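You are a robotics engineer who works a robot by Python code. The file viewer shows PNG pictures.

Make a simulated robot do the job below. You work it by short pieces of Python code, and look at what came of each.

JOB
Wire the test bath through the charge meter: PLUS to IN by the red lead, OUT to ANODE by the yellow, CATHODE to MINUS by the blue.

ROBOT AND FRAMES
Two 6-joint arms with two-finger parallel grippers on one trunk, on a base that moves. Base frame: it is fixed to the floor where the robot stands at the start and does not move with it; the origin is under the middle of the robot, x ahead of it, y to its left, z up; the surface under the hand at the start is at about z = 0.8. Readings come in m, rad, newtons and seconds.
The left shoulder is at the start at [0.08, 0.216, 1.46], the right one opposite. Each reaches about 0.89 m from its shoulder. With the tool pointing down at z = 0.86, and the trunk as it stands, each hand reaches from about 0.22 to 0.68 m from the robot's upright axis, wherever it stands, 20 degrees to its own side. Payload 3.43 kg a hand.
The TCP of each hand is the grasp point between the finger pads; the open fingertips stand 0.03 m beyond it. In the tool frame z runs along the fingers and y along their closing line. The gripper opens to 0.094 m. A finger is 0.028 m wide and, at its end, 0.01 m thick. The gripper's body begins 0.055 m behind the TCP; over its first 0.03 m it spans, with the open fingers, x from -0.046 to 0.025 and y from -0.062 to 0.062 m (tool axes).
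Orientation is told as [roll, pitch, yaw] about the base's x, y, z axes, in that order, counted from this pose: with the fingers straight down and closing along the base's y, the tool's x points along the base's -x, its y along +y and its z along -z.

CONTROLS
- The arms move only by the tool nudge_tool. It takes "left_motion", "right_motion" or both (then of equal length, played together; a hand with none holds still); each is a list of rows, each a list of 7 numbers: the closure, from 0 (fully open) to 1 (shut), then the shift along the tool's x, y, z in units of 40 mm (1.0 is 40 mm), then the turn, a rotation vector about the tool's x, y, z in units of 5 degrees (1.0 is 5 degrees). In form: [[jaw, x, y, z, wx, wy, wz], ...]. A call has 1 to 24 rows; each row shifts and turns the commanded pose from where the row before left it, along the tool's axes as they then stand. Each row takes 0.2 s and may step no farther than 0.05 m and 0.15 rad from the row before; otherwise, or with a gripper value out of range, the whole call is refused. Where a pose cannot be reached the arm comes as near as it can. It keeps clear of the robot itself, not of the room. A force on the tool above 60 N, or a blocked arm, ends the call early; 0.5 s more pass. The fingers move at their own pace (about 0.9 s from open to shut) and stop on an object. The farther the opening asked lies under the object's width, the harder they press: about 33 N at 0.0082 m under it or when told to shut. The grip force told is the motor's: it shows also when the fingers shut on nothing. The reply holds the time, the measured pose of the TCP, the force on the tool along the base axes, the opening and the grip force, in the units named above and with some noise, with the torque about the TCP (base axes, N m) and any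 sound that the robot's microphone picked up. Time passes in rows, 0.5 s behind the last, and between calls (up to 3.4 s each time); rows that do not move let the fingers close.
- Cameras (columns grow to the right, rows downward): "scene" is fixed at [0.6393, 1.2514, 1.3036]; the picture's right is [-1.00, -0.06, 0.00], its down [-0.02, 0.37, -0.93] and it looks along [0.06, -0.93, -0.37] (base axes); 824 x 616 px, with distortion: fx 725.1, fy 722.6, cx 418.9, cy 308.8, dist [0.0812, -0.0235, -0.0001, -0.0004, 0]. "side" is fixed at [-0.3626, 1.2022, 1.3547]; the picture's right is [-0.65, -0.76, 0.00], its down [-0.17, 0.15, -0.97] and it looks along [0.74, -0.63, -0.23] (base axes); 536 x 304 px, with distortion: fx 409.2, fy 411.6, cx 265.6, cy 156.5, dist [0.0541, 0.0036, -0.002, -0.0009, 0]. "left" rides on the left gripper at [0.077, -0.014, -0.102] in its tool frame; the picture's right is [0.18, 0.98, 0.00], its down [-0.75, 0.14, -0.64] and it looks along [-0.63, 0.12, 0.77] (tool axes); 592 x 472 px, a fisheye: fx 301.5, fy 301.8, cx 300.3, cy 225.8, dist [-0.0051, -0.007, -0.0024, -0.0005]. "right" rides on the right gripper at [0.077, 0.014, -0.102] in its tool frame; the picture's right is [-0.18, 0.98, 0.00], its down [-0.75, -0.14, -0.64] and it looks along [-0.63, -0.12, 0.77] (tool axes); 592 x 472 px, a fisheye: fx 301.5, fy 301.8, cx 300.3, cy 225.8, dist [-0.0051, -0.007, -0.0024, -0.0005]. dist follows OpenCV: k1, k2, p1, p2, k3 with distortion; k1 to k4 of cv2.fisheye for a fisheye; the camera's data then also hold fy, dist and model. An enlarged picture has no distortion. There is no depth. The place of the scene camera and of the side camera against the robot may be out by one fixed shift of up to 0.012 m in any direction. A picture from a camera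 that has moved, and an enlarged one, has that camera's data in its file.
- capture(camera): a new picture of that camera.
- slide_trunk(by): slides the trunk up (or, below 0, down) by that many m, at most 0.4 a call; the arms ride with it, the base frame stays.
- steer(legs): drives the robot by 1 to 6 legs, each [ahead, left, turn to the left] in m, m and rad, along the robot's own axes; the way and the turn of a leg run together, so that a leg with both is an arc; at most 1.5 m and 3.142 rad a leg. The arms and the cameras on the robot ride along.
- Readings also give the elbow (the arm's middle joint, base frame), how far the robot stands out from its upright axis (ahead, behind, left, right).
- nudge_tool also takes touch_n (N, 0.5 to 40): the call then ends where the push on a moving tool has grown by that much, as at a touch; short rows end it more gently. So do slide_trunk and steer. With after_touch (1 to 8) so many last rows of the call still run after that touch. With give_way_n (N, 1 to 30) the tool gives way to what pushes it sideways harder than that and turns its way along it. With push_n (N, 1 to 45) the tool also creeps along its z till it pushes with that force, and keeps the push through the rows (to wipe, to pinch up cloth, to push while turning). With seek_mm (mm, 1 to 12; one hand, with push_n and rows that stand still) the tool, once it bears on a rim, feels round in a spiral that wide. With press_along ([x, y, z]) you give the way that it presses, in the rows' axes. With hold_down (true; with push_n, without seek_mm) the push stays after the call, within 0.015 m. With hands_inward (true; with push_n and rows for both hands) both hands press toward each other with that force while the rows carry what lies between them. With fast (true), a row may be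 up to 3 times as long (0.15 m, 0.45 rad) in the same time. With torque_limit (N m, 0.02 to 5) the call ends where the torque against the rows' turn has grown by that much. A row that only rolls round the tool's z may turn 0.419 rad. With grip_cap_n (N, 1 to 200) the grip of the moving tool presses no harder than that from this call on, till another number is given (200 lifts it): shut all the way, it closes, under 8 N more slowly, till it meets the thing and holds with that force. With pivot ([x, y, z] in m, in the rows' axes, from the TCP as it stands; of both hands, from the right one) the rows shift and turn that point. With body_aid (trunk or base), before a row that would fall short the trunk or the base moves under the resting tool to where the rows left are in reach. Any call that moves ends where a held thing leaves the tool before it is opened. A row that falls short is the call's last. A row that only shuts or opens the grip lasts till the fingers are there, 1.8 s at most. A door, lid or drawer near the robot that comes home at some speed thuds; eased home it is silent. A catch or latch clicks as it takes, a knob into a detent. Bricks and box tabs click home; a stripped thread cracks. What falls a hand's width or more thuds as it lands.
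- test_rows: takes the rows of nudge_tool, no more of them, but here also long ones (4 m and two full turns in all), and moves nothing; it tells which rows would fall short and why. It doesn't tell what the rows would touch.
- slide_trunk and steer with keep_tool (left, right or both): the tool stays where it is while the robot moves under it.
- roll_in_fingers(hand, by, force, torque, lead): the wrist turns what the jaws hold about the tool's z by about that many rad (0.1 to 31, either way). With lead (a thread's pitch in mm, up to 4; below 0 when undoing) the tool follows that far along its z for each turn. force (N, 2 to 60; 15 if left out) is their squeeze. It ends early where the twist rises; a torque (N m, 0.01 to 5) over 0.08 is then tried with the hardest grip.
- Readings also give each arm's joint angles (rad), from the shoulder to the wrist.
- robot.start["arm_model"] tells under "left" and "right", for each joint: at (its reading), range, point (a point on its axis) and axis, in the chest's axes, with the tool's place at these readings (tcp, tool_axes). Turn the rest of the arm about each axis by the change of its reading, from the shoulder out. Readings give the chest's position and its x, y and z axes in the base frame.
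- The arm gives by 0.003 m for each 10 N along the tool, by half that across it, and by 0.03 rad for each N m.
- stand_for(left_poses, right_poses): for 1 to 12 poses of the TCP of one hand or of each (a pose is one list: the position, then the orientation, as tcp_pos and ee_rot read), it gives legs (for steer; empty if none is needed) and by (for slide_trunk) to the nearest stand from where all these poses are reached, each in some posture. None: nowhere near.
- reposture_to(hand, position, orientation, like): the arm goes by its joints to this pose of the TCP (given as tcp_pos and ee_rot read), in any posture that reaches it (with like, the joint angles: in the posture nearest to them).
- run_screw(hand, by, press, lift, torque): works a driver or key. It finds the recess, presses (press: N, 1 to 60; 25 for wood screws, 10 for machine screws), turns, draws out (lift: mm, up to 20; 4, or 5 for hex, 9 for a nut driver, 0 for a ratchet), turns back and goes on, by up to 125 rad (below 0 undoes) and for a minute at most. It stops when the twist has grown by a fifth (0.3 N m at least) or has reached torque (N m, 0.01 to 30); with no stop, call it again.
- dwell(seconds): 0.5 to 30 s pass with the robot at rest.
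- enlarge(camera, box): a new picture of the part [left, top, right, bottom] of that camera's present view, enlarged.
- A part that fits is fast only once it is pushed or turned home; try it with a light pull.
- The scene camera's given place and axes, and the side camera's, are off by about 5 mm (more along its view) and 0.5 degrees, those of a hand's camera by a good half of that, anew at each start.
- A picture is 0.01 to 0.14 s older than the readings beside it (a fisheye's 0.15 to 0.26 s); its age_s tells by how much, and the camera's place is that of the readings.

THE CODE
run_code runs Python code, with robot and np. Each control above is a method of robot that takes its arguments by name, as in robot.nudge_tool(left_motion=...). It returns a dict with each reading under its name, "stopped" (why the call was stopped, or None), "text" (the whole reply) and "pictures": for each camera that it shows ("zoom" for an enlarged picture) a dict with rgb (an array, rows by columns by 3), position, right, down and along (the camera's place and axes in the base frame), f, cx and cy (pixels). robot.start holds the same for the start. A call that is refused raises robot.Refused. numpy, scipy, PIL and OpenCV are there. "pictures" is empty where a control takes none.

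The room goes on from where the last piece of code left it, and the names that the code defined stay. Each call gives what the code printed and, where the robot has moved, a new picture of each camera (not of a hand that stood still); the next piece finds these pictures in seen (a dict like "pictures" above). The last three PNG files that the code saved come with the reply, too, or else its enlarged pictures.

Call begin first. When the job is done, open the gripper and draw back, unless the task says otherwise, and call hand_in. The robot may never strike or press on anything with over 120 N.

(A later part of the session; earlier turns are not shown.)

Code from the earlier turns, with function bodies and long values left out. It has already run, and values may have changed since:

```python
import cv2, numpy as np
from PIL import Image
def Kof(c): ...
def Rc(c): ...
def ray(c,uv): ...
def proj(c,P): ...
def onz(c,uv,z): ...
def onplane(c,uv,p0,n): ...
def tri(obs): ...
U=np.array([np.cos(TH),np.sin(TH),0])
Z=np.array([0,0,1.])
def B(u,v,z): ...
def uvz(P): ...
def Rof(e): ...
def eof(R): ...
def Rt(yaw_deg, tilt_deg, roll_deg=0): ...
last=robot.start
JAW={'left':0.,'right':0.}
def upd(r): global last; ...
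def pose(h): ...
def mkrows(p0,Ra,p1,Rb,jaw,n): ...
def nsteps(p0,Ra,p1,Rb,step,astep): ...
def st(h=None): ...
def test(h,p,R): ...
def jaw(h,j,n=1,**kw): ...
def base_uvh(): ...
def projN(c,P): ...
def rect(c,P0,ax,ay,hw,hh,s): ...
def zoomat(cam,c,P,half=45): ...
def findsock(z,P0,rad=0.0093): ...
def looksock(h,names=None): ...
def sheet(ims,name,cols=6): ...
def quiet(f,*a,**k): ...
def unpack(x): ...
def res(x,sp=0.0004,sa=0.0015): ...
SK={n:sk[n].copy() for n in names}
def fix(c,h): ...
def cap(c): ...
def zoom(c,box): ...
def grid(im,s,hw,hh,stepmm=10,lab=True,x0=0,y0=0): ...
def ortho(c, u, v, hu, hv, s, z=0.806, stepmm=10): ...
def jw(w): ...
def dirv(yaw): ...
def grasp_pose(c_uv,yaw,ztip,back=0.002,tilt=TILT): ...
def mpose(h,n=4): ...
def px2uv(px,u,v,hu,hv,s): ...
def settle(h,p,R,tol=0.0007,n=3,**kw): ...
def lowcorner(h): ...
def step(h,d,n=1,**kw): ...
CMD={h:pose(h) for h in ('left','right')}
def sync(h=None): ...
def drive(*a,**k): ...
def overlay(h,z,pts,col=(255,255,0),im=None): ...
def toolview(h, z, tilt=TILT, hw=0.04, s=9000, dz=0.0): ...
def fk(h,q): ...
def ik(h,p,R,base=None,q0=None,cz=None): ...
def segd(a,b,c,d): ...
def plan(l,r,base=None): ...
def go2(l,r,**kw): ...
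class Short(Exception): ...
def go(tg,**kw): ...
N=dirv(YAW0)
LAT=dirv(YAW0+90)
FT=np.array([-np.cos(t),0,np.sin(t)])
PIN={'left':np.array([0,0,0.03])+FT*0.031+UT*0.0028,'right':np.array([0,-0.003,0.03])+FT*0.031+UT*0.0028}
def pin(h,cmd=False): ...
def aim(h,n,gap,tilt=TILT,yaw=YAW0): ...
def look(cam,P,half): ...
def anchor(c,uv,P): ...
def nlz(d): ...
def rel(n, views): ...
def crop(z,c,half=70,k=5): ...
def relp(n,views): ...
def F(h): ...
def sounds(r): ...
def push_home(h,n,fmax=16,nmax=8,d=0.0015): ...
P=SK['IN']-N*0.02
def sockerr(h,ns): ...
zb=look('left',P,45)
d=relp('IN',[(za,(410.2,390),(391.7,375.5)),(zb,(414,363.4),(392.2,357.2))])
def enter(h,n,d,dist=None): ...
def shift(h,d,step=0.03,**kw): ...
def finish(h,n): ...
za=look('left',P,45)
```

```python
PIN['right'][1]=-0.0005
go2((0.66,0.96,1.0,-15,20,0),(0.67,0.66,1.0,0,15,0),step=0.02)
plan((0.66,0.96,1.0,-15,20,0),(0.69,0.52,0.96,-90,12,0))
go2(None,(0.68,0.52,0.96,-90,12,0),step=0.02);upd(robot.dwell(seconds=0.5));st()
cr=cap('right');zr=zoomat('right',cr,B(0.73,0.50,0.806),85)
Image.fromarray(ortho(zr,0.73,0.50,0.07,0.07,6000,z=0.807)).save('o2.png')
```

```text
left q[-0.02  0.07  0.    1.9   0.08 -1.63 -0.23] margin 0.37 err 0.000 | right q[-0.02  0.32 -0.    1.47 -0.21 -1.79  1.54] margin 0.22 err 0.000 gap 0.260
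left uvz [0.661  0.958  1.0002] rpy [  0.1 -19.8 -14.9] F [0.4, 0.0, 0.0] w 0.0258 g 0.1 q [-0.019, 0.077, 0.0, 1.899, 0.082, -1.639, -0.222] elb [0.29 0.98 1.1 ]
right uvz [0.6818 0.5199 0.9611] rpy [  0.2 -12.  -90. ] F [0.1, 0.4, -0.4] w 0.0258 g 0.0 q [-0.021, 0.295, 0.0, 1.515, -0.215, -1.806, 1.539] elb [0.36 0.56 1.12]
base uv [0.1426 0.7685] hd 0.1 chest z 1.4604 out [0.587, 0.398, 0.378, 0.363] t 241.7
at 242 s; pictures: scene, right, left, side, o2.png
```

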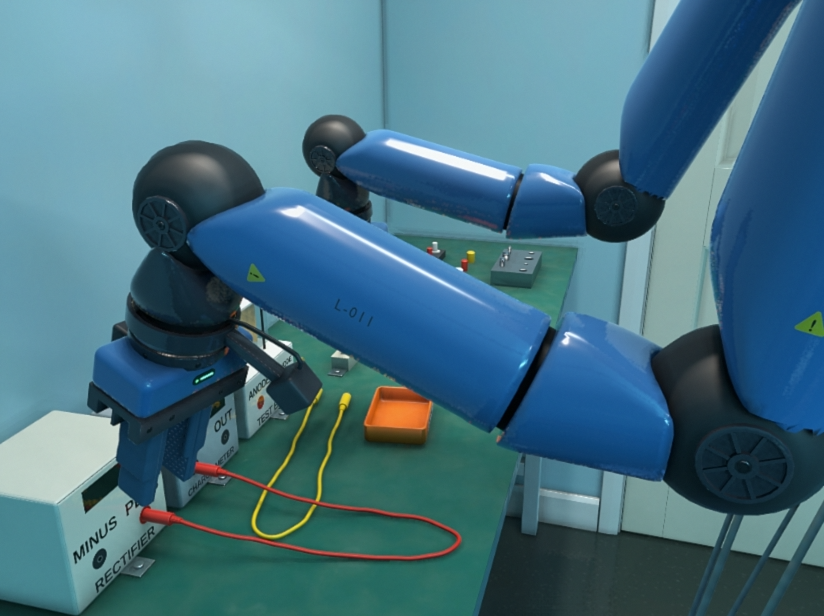

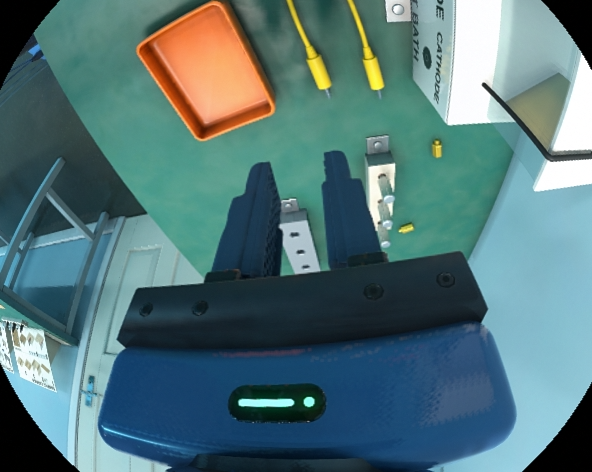

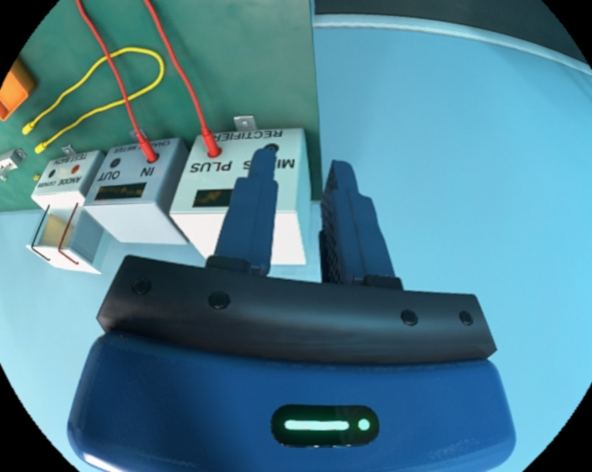

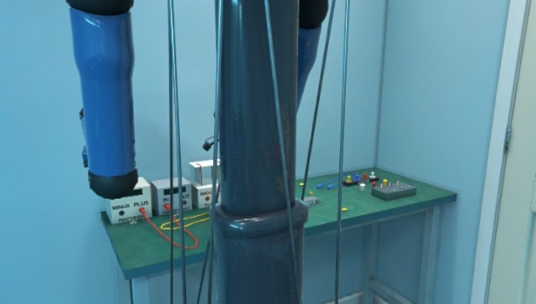

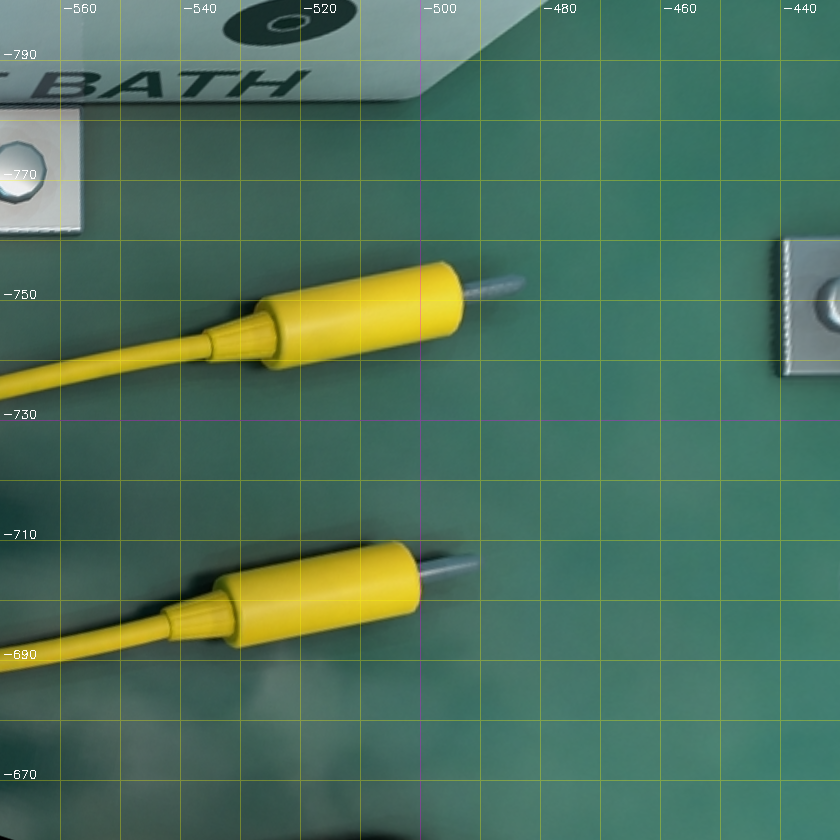

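```python
go2((0.62,0.92,1.02,-15,20,0),None,step=0.02)
drive(0.15,0.74,-18,keep_tool='both');st()
FOFF={'right':-0.0025,'left':0.0}
def hover(h,c,yaw,z=0.822):
    p,R=grasp_pose(c,yaw,z);p=p-R[:,1]*FOFF[h]
    pc=CMD[h][0]
    go({h:(np.array([p[0],p[1],max(p[2]+0.03,min(pc[2],p[2]+0.08))]),R)},step=0.015)
    go({h:(p,R)},step=0.006,touch_n=4);upd(robot.dwell(seconds=0.5));st(h)
    z=zoom(h,[235,100,365,230]);Image.fromarray(toolview(h,z)).save('o2.png');return z
z=hover('right',(0.7008,0.5169),-78.3)
```

```text
left uvz [0.623  0.9204 1.0204] rpy [  0.4 -20.  -14.8] F [0.7, 0.3, 0.3] w 0.0258 g 0.1 q [0.375, -0.201, 0.0, 2.257, 0.103, -1.723, -0.29] elb [0.26 0.92 1.1 ]
right uvz [0.6824 0.5208 0.9621] rpy [  0.3 -12.2 -89.8] F [-0.1, -0.6, 0.0] w 0.0258 g 0.0 q [-0.417, 0.494, 0.0, 1.208, -0.216, -1.716, 1.644] elb [0.37 0.53 1.16]
base uv [0.1496 0.7411] hd -17.7 chest z 1.4604 out [0.623, 0.382, 0.365, 0.346] t 247.2
right uvz [0.7028 0.5268 0.8507] rpy [  0.1 -12.2 -78.5] F [0.4, -0.1, 0.5] w 0.0258 g 0.1 q [-0.422, 0.661, 0.0, 0.555, -0.23, -1.206, 1.56] elb [0.41 0.54 1.2 ]
at 252 s; pictures: scene, right, left, side, o2.png
```

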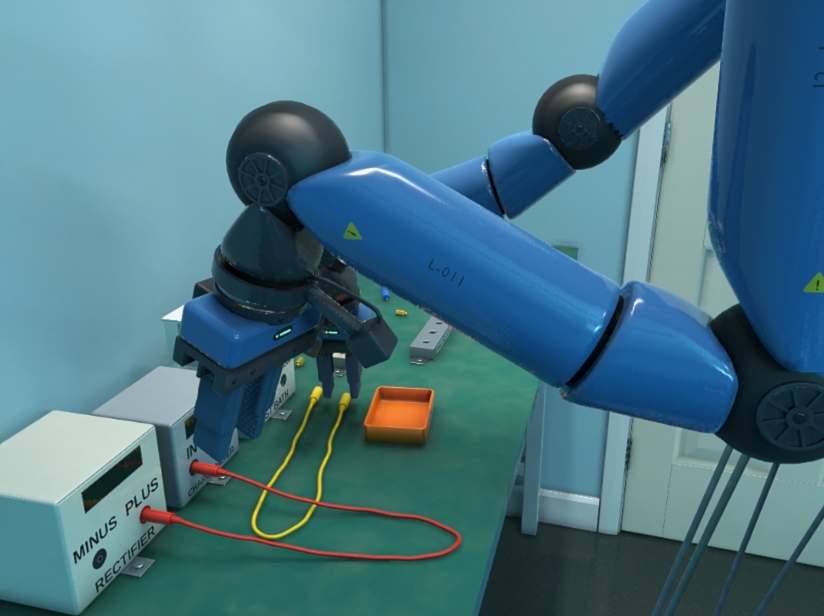

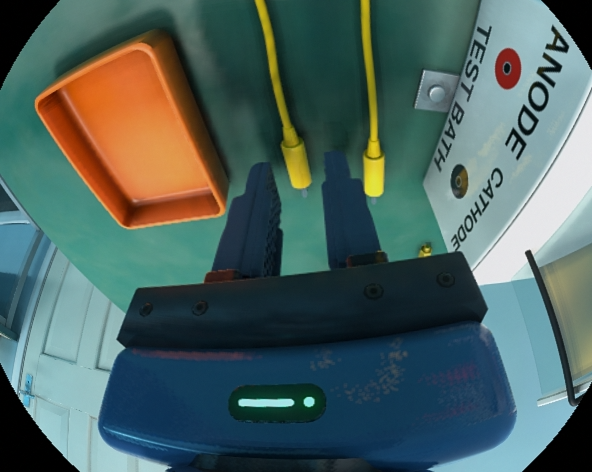

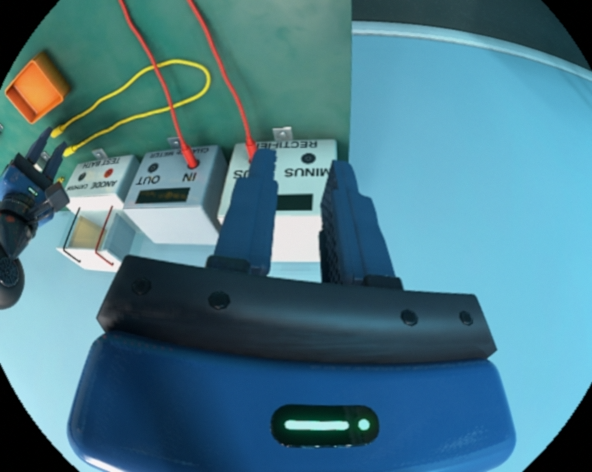

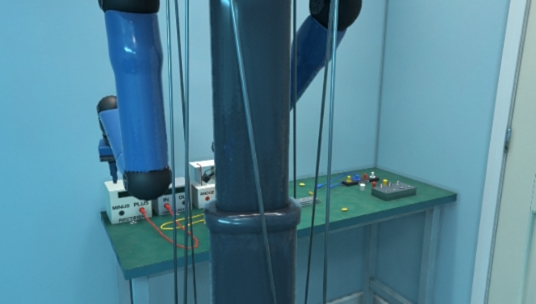

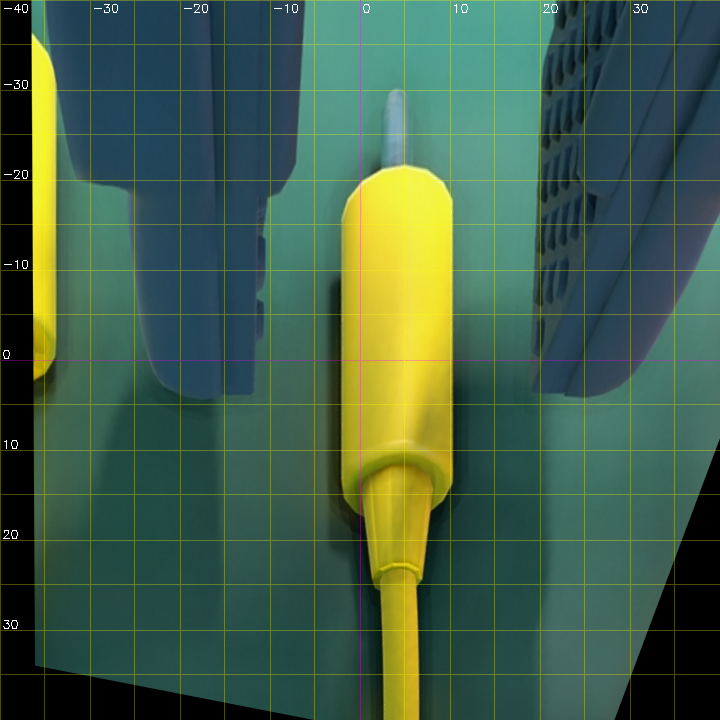

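```python
def trunk(by,keep='both'):
    r=upd(robot.slide_trunk(by=by,keep_tool=keep) if keep else robot.slide_trunk(by=by))
    if r['stopped']: print('STOP',r['stopped'])
    upd(robot.dwell(seconds=0.5));sync();return r
p0,R0_=pose('right')
trunk(-0.07);st()
print(uvz(pose('right')[0]-p0))
z=zoom('right',[235,100,365,230]);Image.fromarray(toolview('right',z)).save('o2.png')
```

```text
left uvz [0.6234 0.9204 1.02  ] rpy [  0.4 -19.9 -15. ] F [-0.7, 0.4, -0.7] w 0.0258 g 0.0 q [0.375, -0.093, 0.0, 2.405, 0.112, -1.976, -0.262] elb [0.3  0.92 1.03]
right uvz [0.7026 0.5269 0.8508] rpy [  0.1 -12.2 -78.5] F [-0.7, 0.2, 0.1] w 0.0258 g 0.0 q [-0.422, 0.55, 0.0, 0.986, -0.215, -1.518, 1.489] elb [0.38 0.53 1.1 ]
base uv [0.1496 0.7411] hd -17.7 chest z 1.3893 out [0.64, 0.382, 0.365, 0.346] t 254.6
[-0.0002  0.0001  0.0001]
at 255 s; pictures: scene, side, o2.png
```

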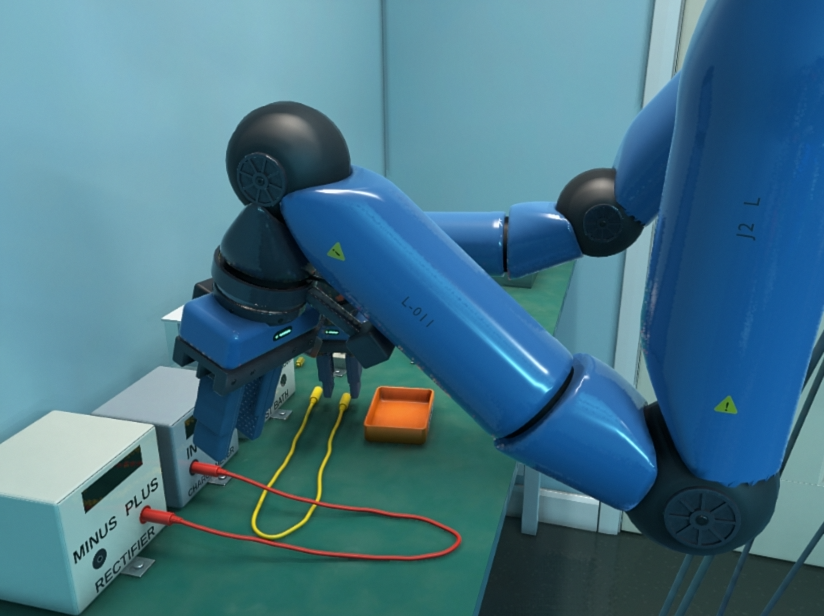

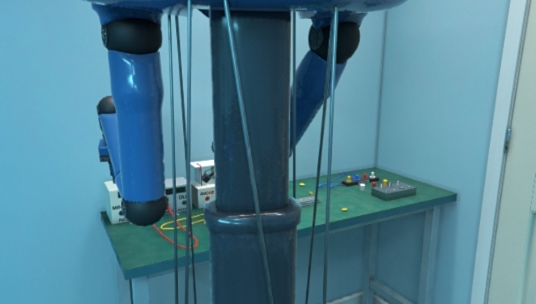

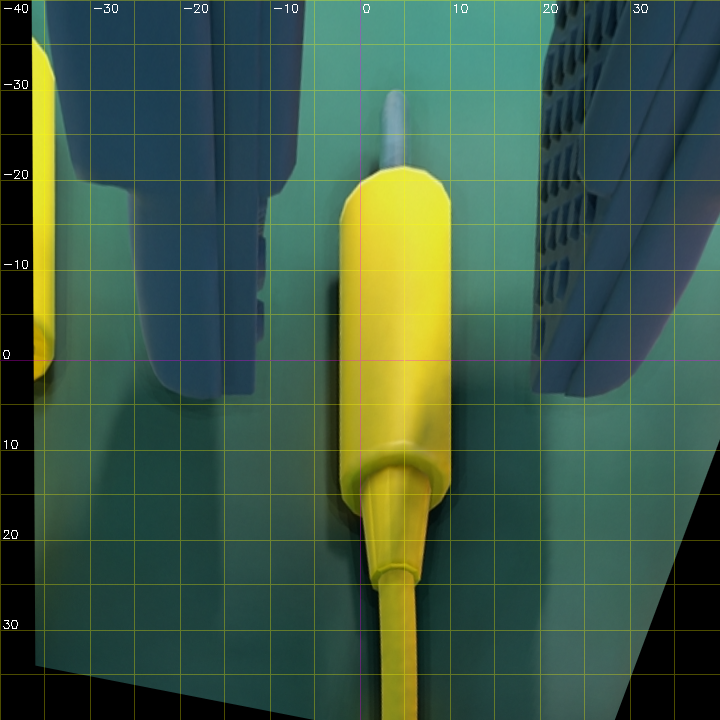

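```python
def pick(h,fwd,right):
    p,R=CMD[h];f=R@FT;f[2]=0
    shift(h,f*fwd-R[:,1]*right)
    dz=lowcorner(h)[2]-0.7975
    r=shift(h,-Z*dz,step=0.001,touch_n=3);print('low',lowcorner(h),F(h))
    if lowcorner(h)[2]>0.803: print('too high');return False
    z=zoom(h,[235,100,365,230])
    shift(h,Z*0.001);jaw(h,1.0);jaw(h,1.0,3)
    shift(h,Z*0.015,step=0.004);st(h);z=zoom(h,[235,100,365,230]);return True
pick('right',0.002,0.001)
```

```text
STOP: stopped in row 22 (right hand): the force on the tool changed by as much as was asked; the commanded pose now lies on the row's line, as far along as the tool got
low [0.7004 0.5298 0.7996] [-0.3 -0.3  1.1]
right uvz [0.7022 0.5231 0.8477] rpy [  0.1 -12.2 -78.5] F [-0.5, -0.7, -0.2] w 0.0107 g 32.3 q [-0.417, 0.55, 0.0, 0.974, -0.215, -1.504, 1.485] elb [0.38 0.53 1.1 ]
at 264 s; pictures: scene, right, side, 526_zoom.png, 531_zoom.png
```

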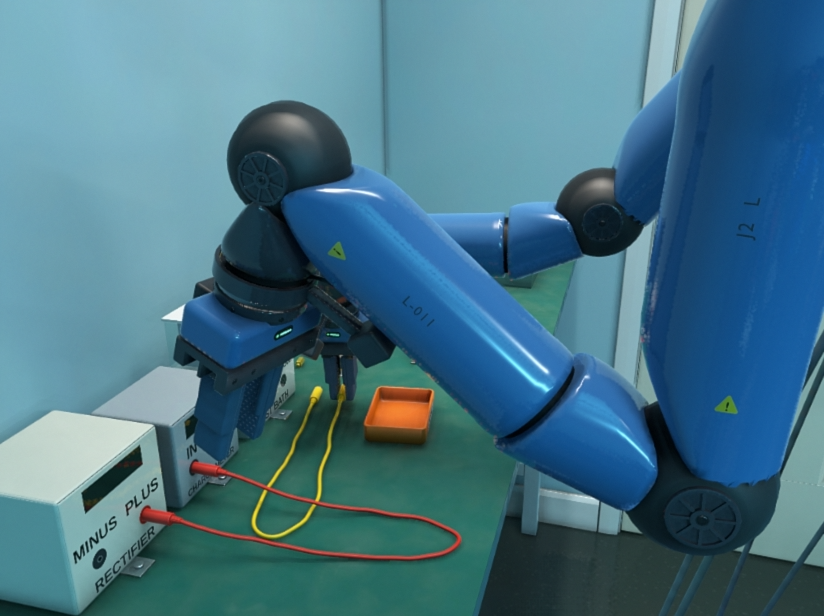

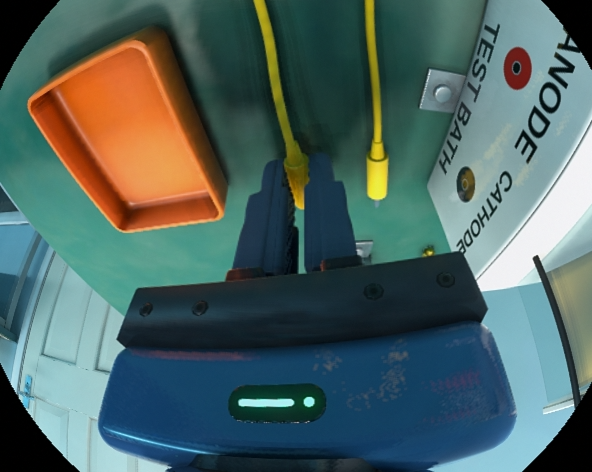

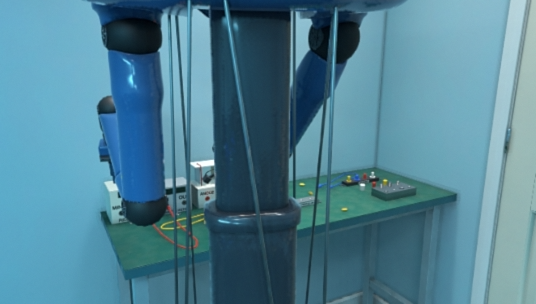

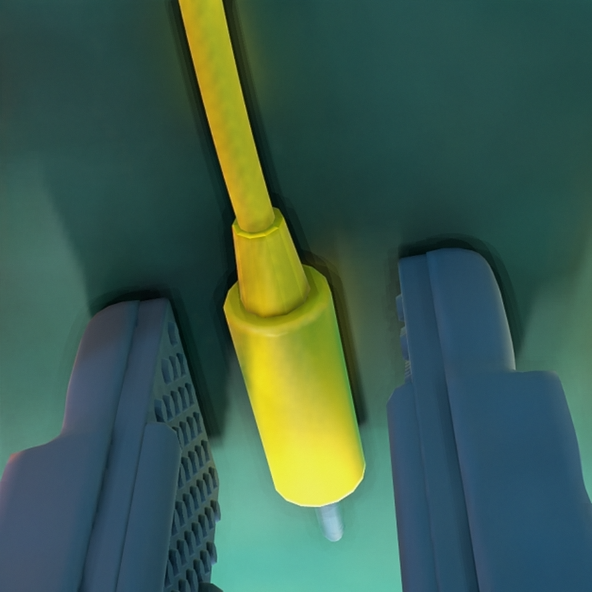

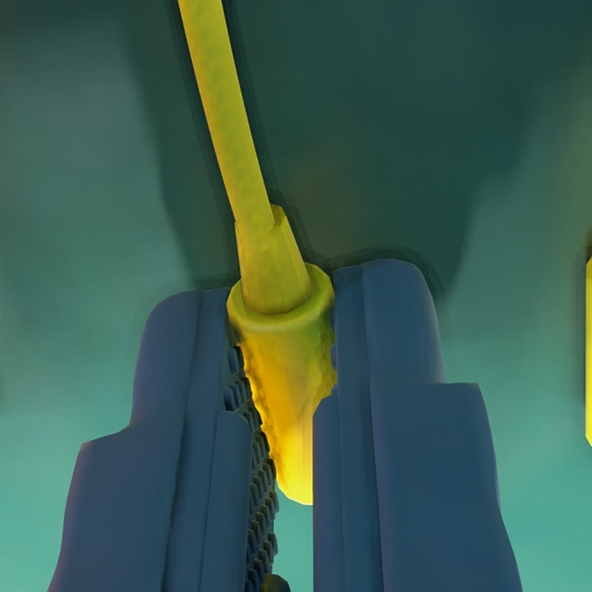

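```python
rp=(0.53,0.45,0.93,-70,15,0)
plan((0.74,0.517,0.84,-78,5,0),rp);plan((0.74,0.517,0.84,-78,5,12),rp);plan((0.71,0.517,0.835,-78,12,0),rp)
print(Rt(-78,5,12)[:,2]@U)
go2(None,(0.69,0.53,0.91,-78,12,0),step=0.008)
go2(None,rp,step=0.008);st()
```

```text
left q[-0.41  0.94  0.    0.22  0.06 -1.09 -0.67] margin 0.18 err 0.000 | right q[-0.28  0.03  0.    1.97 -0.26 -1.89  1.09] margin 0.11 err 0.000 gap 0.074
left q[-0.47  0.7  -0.    0.68 -0.14 -1.2  -0.54] margin 0.65 err 0.000 | right q[-0.28  0.03  0.    1.97 -0.26 -1.89  1.09] margin 0.11 err 0.000 gap 0.050
left q[-0.42  0.61  0.    0.83  0.13 -1.27 -0.66] margin 0.73 err 0.000 | right q[-0.28  0.03  0.    1.97 -0.26 -1.89  1.09] margin 0.11 err 0.000 gap 0.071
0.22109303865288032
left uvz [0.6225 0.9192 1.0205] rpy [  0.4 -20.1 -14.8] F [-1.1, -0.7, 0.7] w 0.0258 g 0.0 q [0.375, -0.094, 0.0, 2.407, 0.112, -1.977, -0.26] elb [0.29 0.92 1.03]
right uvz [0.5302 0.449  0.9303] rpy [ -0.1 -14.8 -69.7] F [0.3, -0.6, 0.3] w 0.0107 g 33.2 q [-0.281, 0.031, 0.0, 1.974, -0.253, -1.895, 1.093] elb [0.21 0.51 1.03]
base uv [0.1496 0.7411] hd -17.7 chest z 1.3893 out [0.495, 0.382, 0.364, 0.346] t 270.9
at 271 s; pictures: scene, right, side
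```

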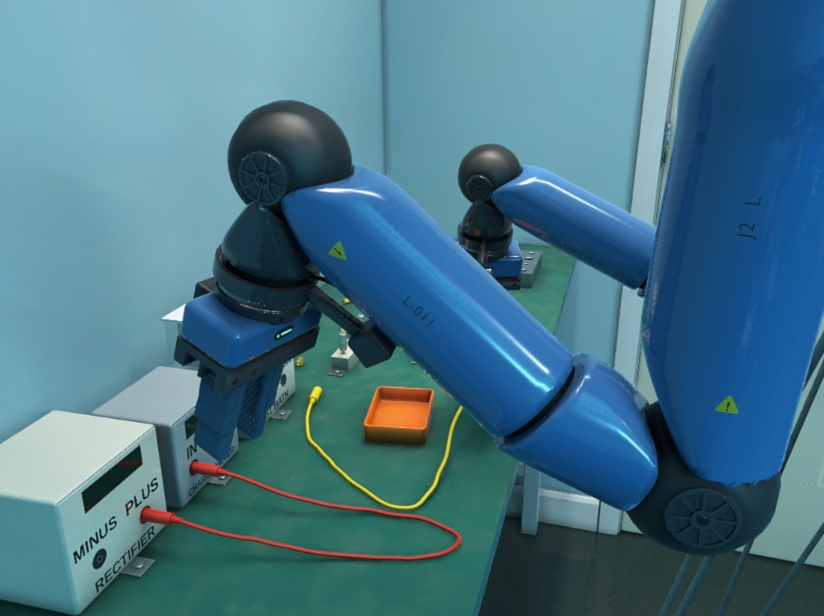

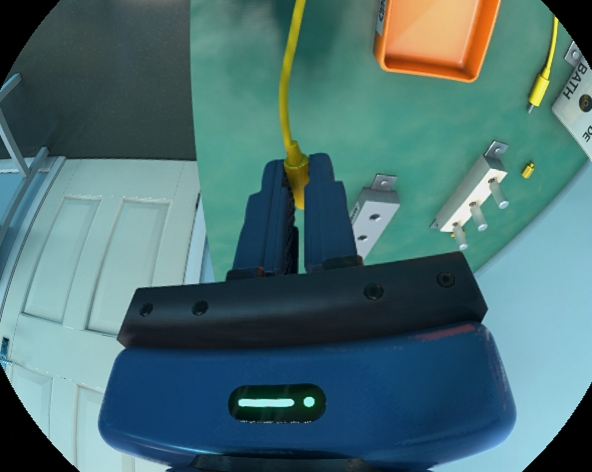

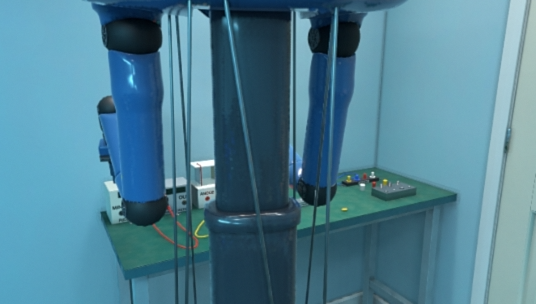

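```python
for base in [None,(0.16,0.68,-22)]:
    plan((0.744,0.515,0.833,-78,6,7),rp,base)
go2((0.68,0.80,1.0,-40,15,0),None,step=0.015)
drive(0.16,0.69,-22,keep_tool='right');st()
jaw('left',jw(0.019))
go2((0.72,0.53,1.0,-78,6,7),None,step=0.015)
go2((0.725,0.515,0.90,-78,6,7),None,step=0.008,touch_n=4);upd(robot.dwell(seconds=0.5));st()
cl=cap('left');zl=zoomat('left',cl,B(0.747,0.51,0.806),75)
Image.fromarray(ortho(zl,0.75,0.51,0.05,0.05,8000,z=0.807)).save('o2.png')
```

```text
left q[-0.44  0.79  0.    0.5  -0.04 -1.13 -0.59] margin 0.46 err 0.000 | right q[-0.28  0.03  0.    1.97 -0.26 -1.89  1.09] margin 0.11 err 0.000 gap 0.064
left q[-0.29  0.47 -0.    1.07 -0.03 -1.38 -0.68] margin 0.63 err 0.000 | right q[-0.52  0.06  0.    1.94 -0.27 -1.93  1.25] margin 0.08 err 0.000 gap 0.049
left uvz [0.6922 0.7091 1.0009] rpy [ -0.1 -15.  -44.1] F [0.3, 0.2, 1.0] w 0.0258 g 0.1 q [0.07, 0.124, 0.0, 2.101, 0.126, -1.984, -0.387] elb [0.39 0.84 1.04]
right uvz [0.5303 0.4496 0.9297] rpy [ -0.2 -15.  -70.2] F [-0.4, -0.2, -0.3] w 0.0107 g 33.1 q [-0.499, 0.058, 0.0, 1.941, -0.271, -1.929, 1.234] elb [0.21 0.46 1.03]
base uv [0.1604 0.6881] hd -22.2 chest z 1.3894 out [0.517, 0.378, 0.37, 0.38] t 276.4
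left uvz [0.725  0.5149 0.9   ] rpy [  7.  -6. -78.] F [0.4, 0.0, 0.5] w 0.0186 g 0.0 q [-0.323, 0.424, 0.0, 1.353, -0.035, -1.616, -0.648] elb [0.45 0.74 1.07]
right uvz [0.5303 0.4496 0.9297] rpy [ -0.2 -15.  -70.2] F [0.7, 0.1, -0.5] w 0.0107 g 33.1 q [-0.499, 0.058, 0.0, 1.941, -0.272, -1.929, 1.234] elb [0.21 0.46 1.03]
base uv [0.1604 0.6881] hd -22.2 chest z 1.3894 out [0.633, 0.378, 0.37, 0.38] t 285.0
at 285 s; pictures: scene, left, side, o2.png
```

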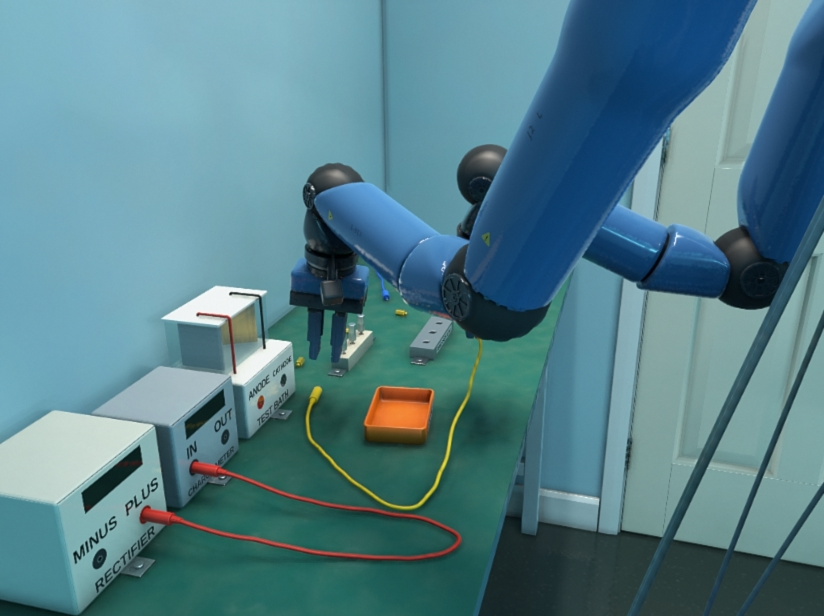

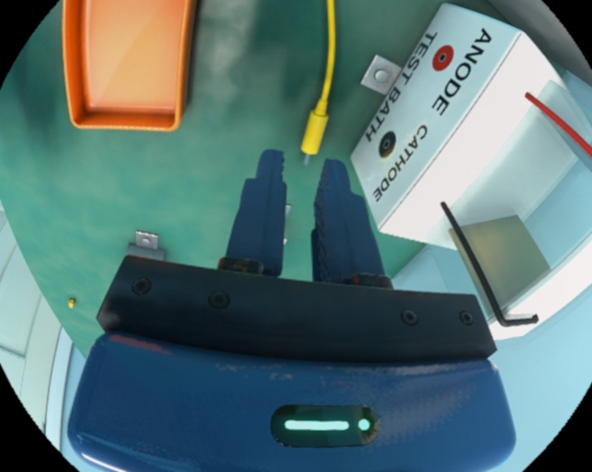

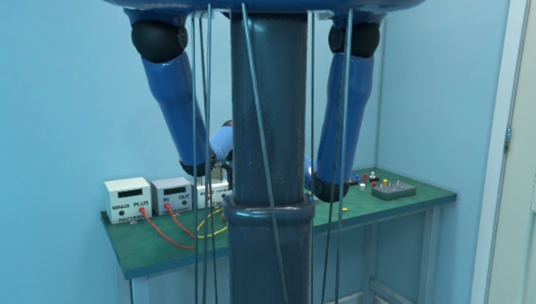

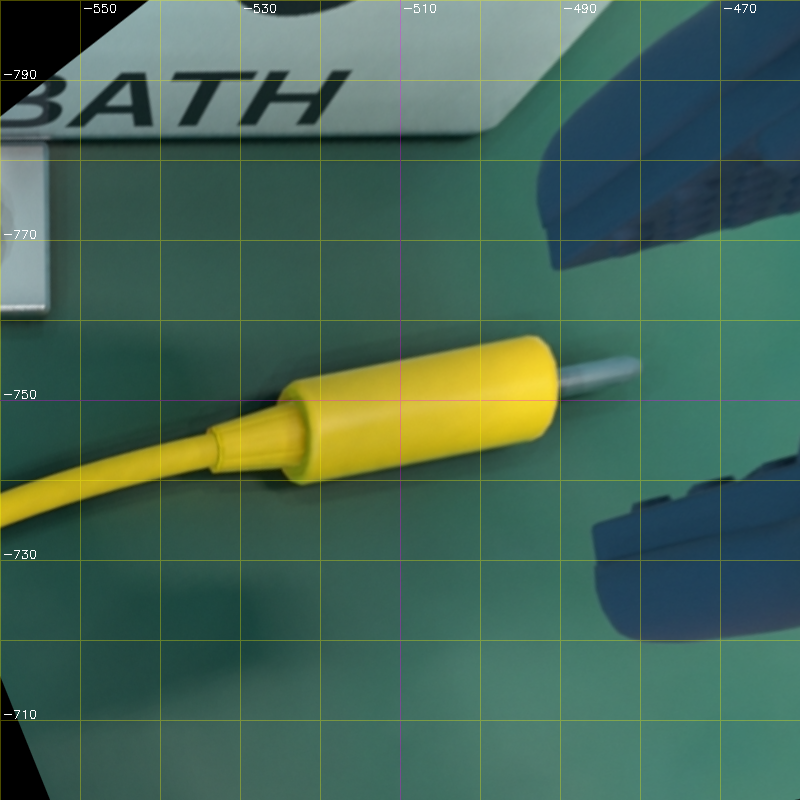

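```python
wf=onz(cl,(443,203),0.880);print('wire foot',uvz(wf),uvz(onz(cl,(528,95),0.880)))
p,R=pose('left')
for uv in [(478,295),(497,352),(128,256),(515,420)]:
    print(R.T@(onplane(cl,uv,p+R[:,0]*0.025,R[:,0])-p))
Rg=Rt(-78.7,6,7)
def gp(zt):
    # fingertip centre such that the tool's mid-plane holds the plug axis
    c=B(0.7488,0.5077,0.8065)-dirv(-78.7)*0.003
    tip=c+Rg[:,2]*(0.8065-0.8035)/-Rg[2,2]
    return tip+Z*(zt-0.8035)-Rg[:,2]*0.03
pg=gp(0.8035)
for q in [(0.025,0.056,-0.055),(-0.025,0.056,-0.055),(0.025,0.056,-0.11),(0.014,0.026,0)]: print(uvz(pg+Rg@np.array(q)))
go({'left':(gp(0.85),Rg)},step=0.005,touch_n=3)
go({'left':(gp(0.822),Rg)},step=0.003,touch_n=3);upd(robot.dwell(seconds=0.5));st('left')
z=zoom('left',[235,100,365,230]);zs=zoom('scene',[240,290,400,410])
Image.fromarray(z['rgb']).save('z.png');Image.fromarray(zs['rgb']).save('z2.png')
Image.fromarray(ortho(z,0.75,0.51,0.04,0.04,9000,z=0.807)).save('o2.png')
```

```text
wire foot [0.8124 0.5299 0.88  ] [0.8122 0.6114 0.88  ]
[ 0.025   0.0456 -0.0595]
[ 0.025   0.0442 -0.0781]
[ 0.025  -0.0459 -0.0601]
[ 0.025   0.0433 -0.097 ]
[0.7862 0.553  0.8916]
[0.796  0.5042 0.8968]
[0.7786 0.5573 0.9459]
[0.767  0.5318 0.8348]
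left uvz [0.7459 0.5142 0.8525] rpy [  6.9  -6.  -78.4] F [-0.1, -0.1, 0.3] w 0.0186 g 0.1 q [-0.302, 0.48, 0.0, 1.108, -0.031, -1.431, -0.672] elb [0.47 0.73 1.09]
at 289 s; pictures: scene, left, side, z.png, z2.png, o2.png
```

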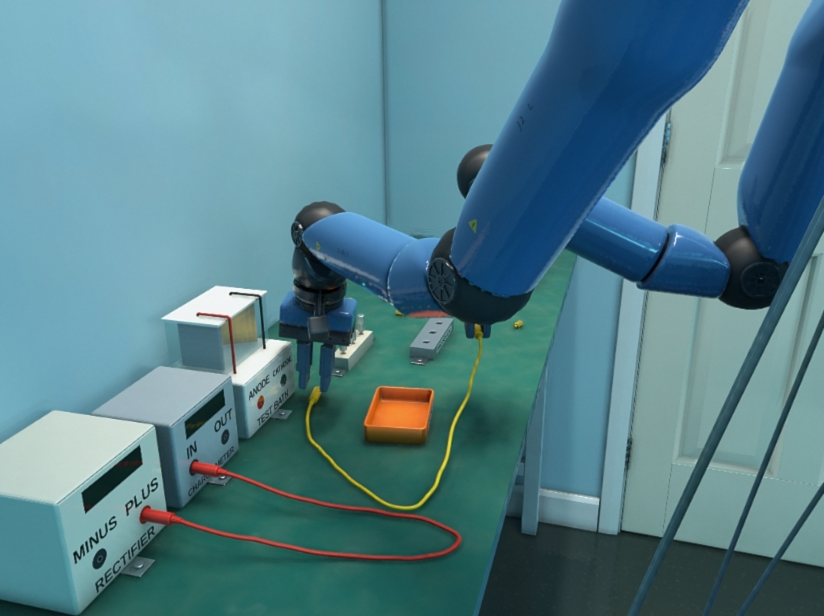

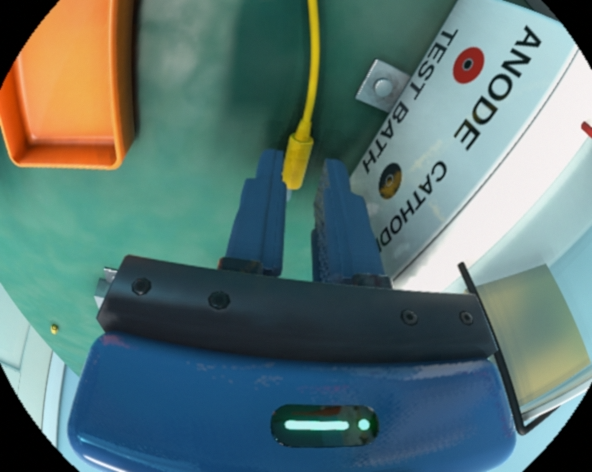

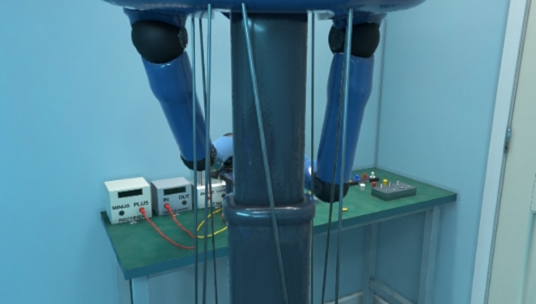

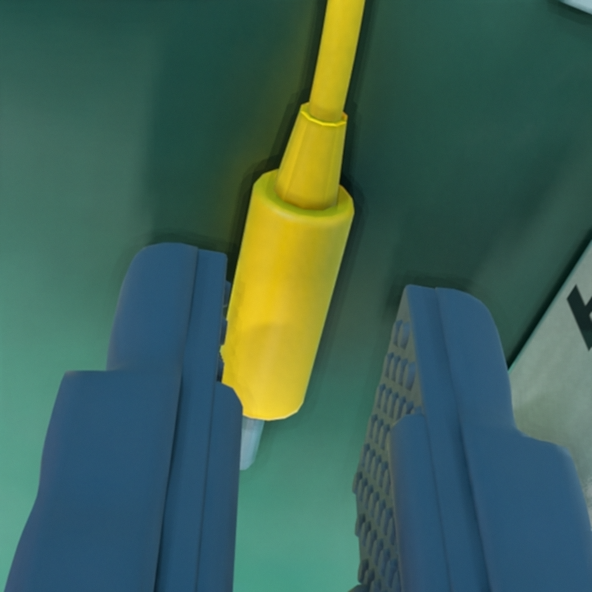

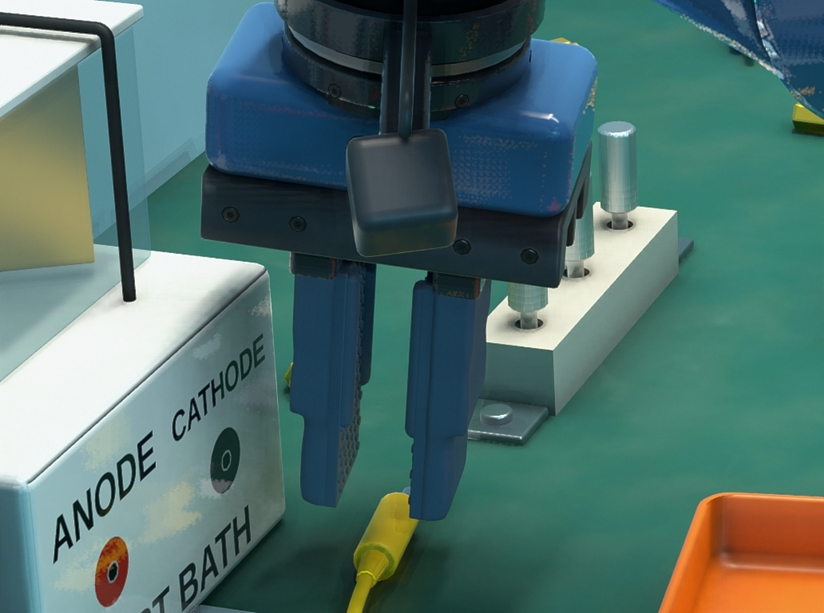

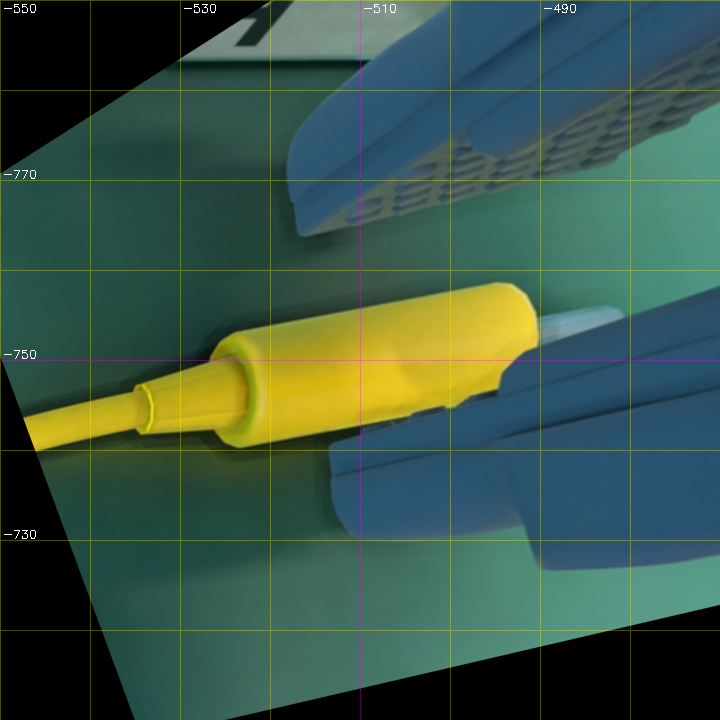

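```python
p,R=pose('left')
cs_=[R.T@(onplane(z,uv,p+R[:,2]*0.03,R[:,2])-p) for uv in [(226,253),(407,285)]];print(cs_,np.mean(cs_,0))
FOFF['left']=float(np.mean(cs_,0)[1])
Rg=Rt(-78.7,10,3)
def gp(zt):
    c=B(0.7494,0.5083,0.8065)-dirv(-78.7)*0.0025
    tip=c+Rg[:,2]*(0.8065-0.804)/-Rg[2,2]
    return tip+Z*(zt-0.804)-Rg[:,2]*0.03-Rg[:,1]*FOFF['left']
pg=gp(0.804)
for q in [(0.025,0.047,-0.059),(-0.025,0.047,-0.059),(0.025,0.047,-0.11),(0.014,0.026,0)]: print(uvz(pg+Rg@np.array(q)))
jaw('left',jw(0.021))
go({'left':(gp(0.820),Rg)},step=0.003,astep=0.03,touch_n=3);upd(robot.dwell(seconds=0.5));st('left');print(uvz(gp(0.82)))
z=zoom('left',[235,100,365,230]);zs=zoom('scene',[240,290,400,410])
Image.fromarray(z['rgb']).save('z.png');Image.fromarray(zs['rgb']).save('z2.png')
```

```text
[array([ 0.0121, -0.0113,  0.03  ]), array([0.0119, 0.0093, 0.03  ])] [ 0.012 -0.001  0.03 ]
[0.7836 0.5585 0.8897]
[0.7933 0.5102 0.8983]
[0.7793 0.5667 0.9398]
[0.7703 0.5342 0.8325]
left uvz [0.7491 0.5159 0.8497] rpy [  3.  -10.2 -78.7] F [-0.3, -0.4, -0.1] w 0.0206 g 0.0 q [-0.255, 0.476, 0.0, 1.107, 0.079, -1.417, -0.735] elb [0.48 0.74 1.08]
[0.7476 0.5153 0.8496]
at 292 s; pictures: scene, left, side, z.png, z2.png
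```

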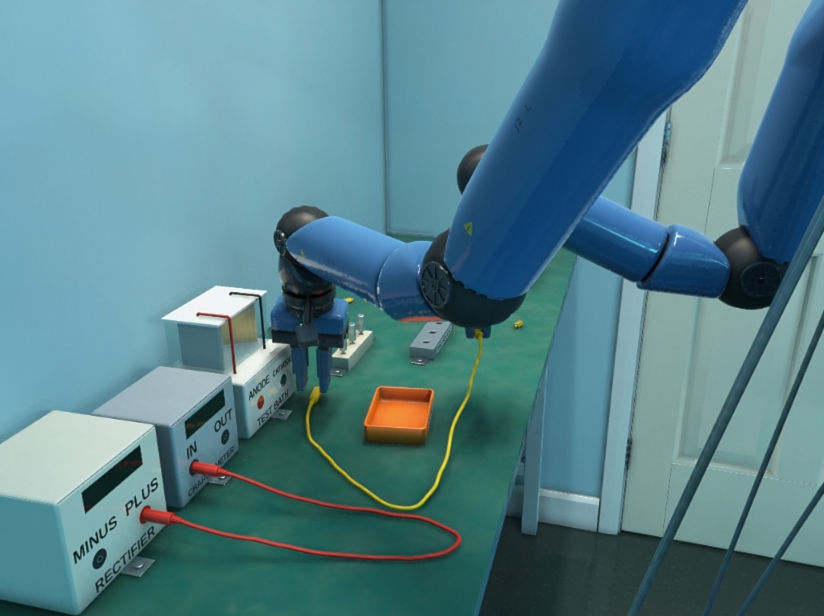

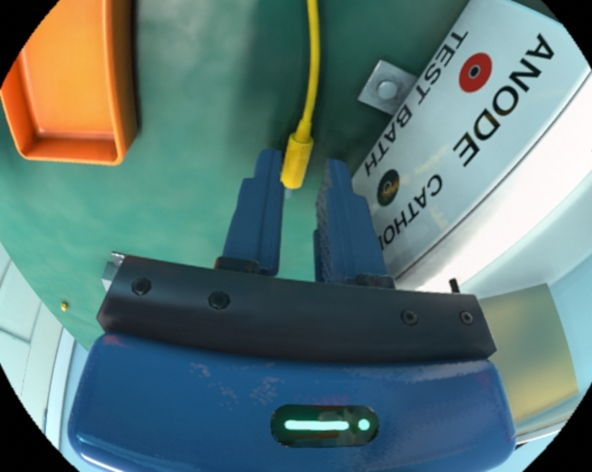

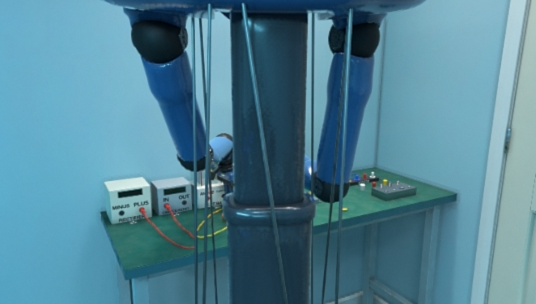

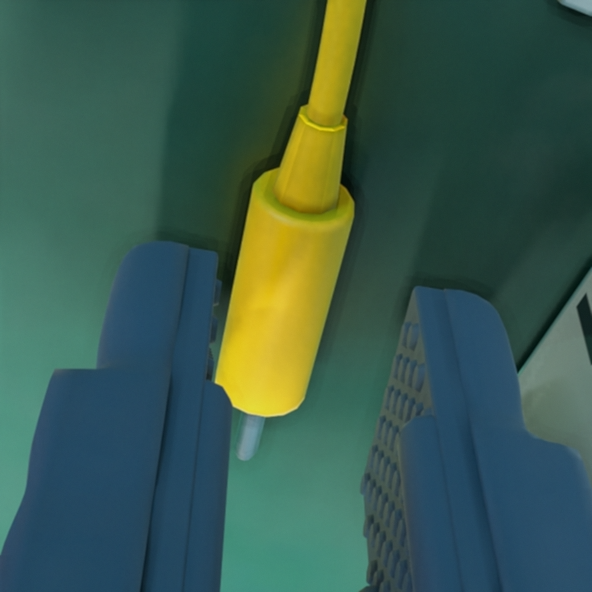

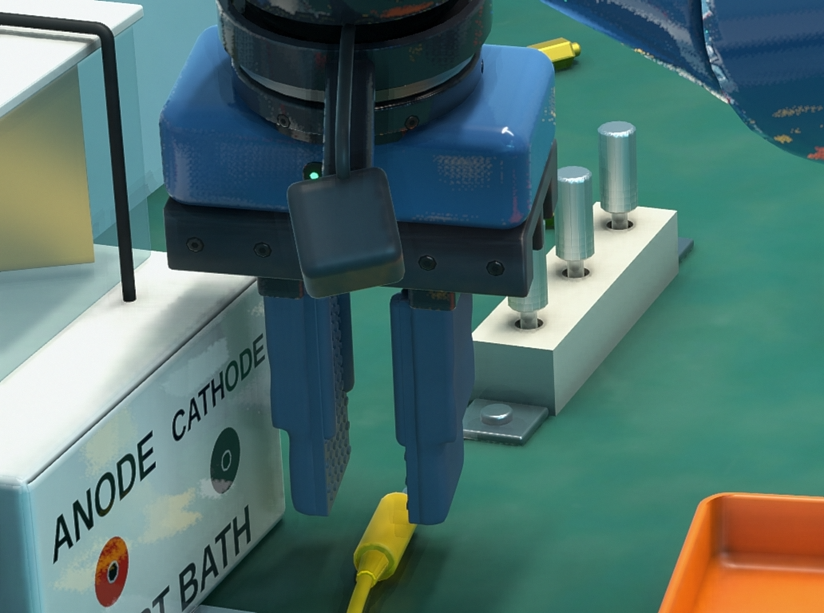

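```python
pick('left',0.0,0.001)
zs=zoom('scene',[240,290,400,410])
```

```text
STOP: stopped in row 19 (left hand): the force on the tool changed by as much as was asked; the commanded pose now lies on the row's line, as far along as the tool got
low [0.7476 0.5247 0.7994] [ 0.2 -0.2  1.2]
left uvz [0.7471 0.5157 0.8476] rpy [  3.  -10.  -78.8] F [-0.5, -0.3, -0.2] w 0.0111 g 32.9 q [-0.257, 0.475, 0.0, 1.103, 0.079, -1.412, -0.731] elb [0.48 0.74 1.08]
at 300 s; pictures: scene, left, side, 560_zoom.png, 565_zoom.png, 566_zoom.png
```

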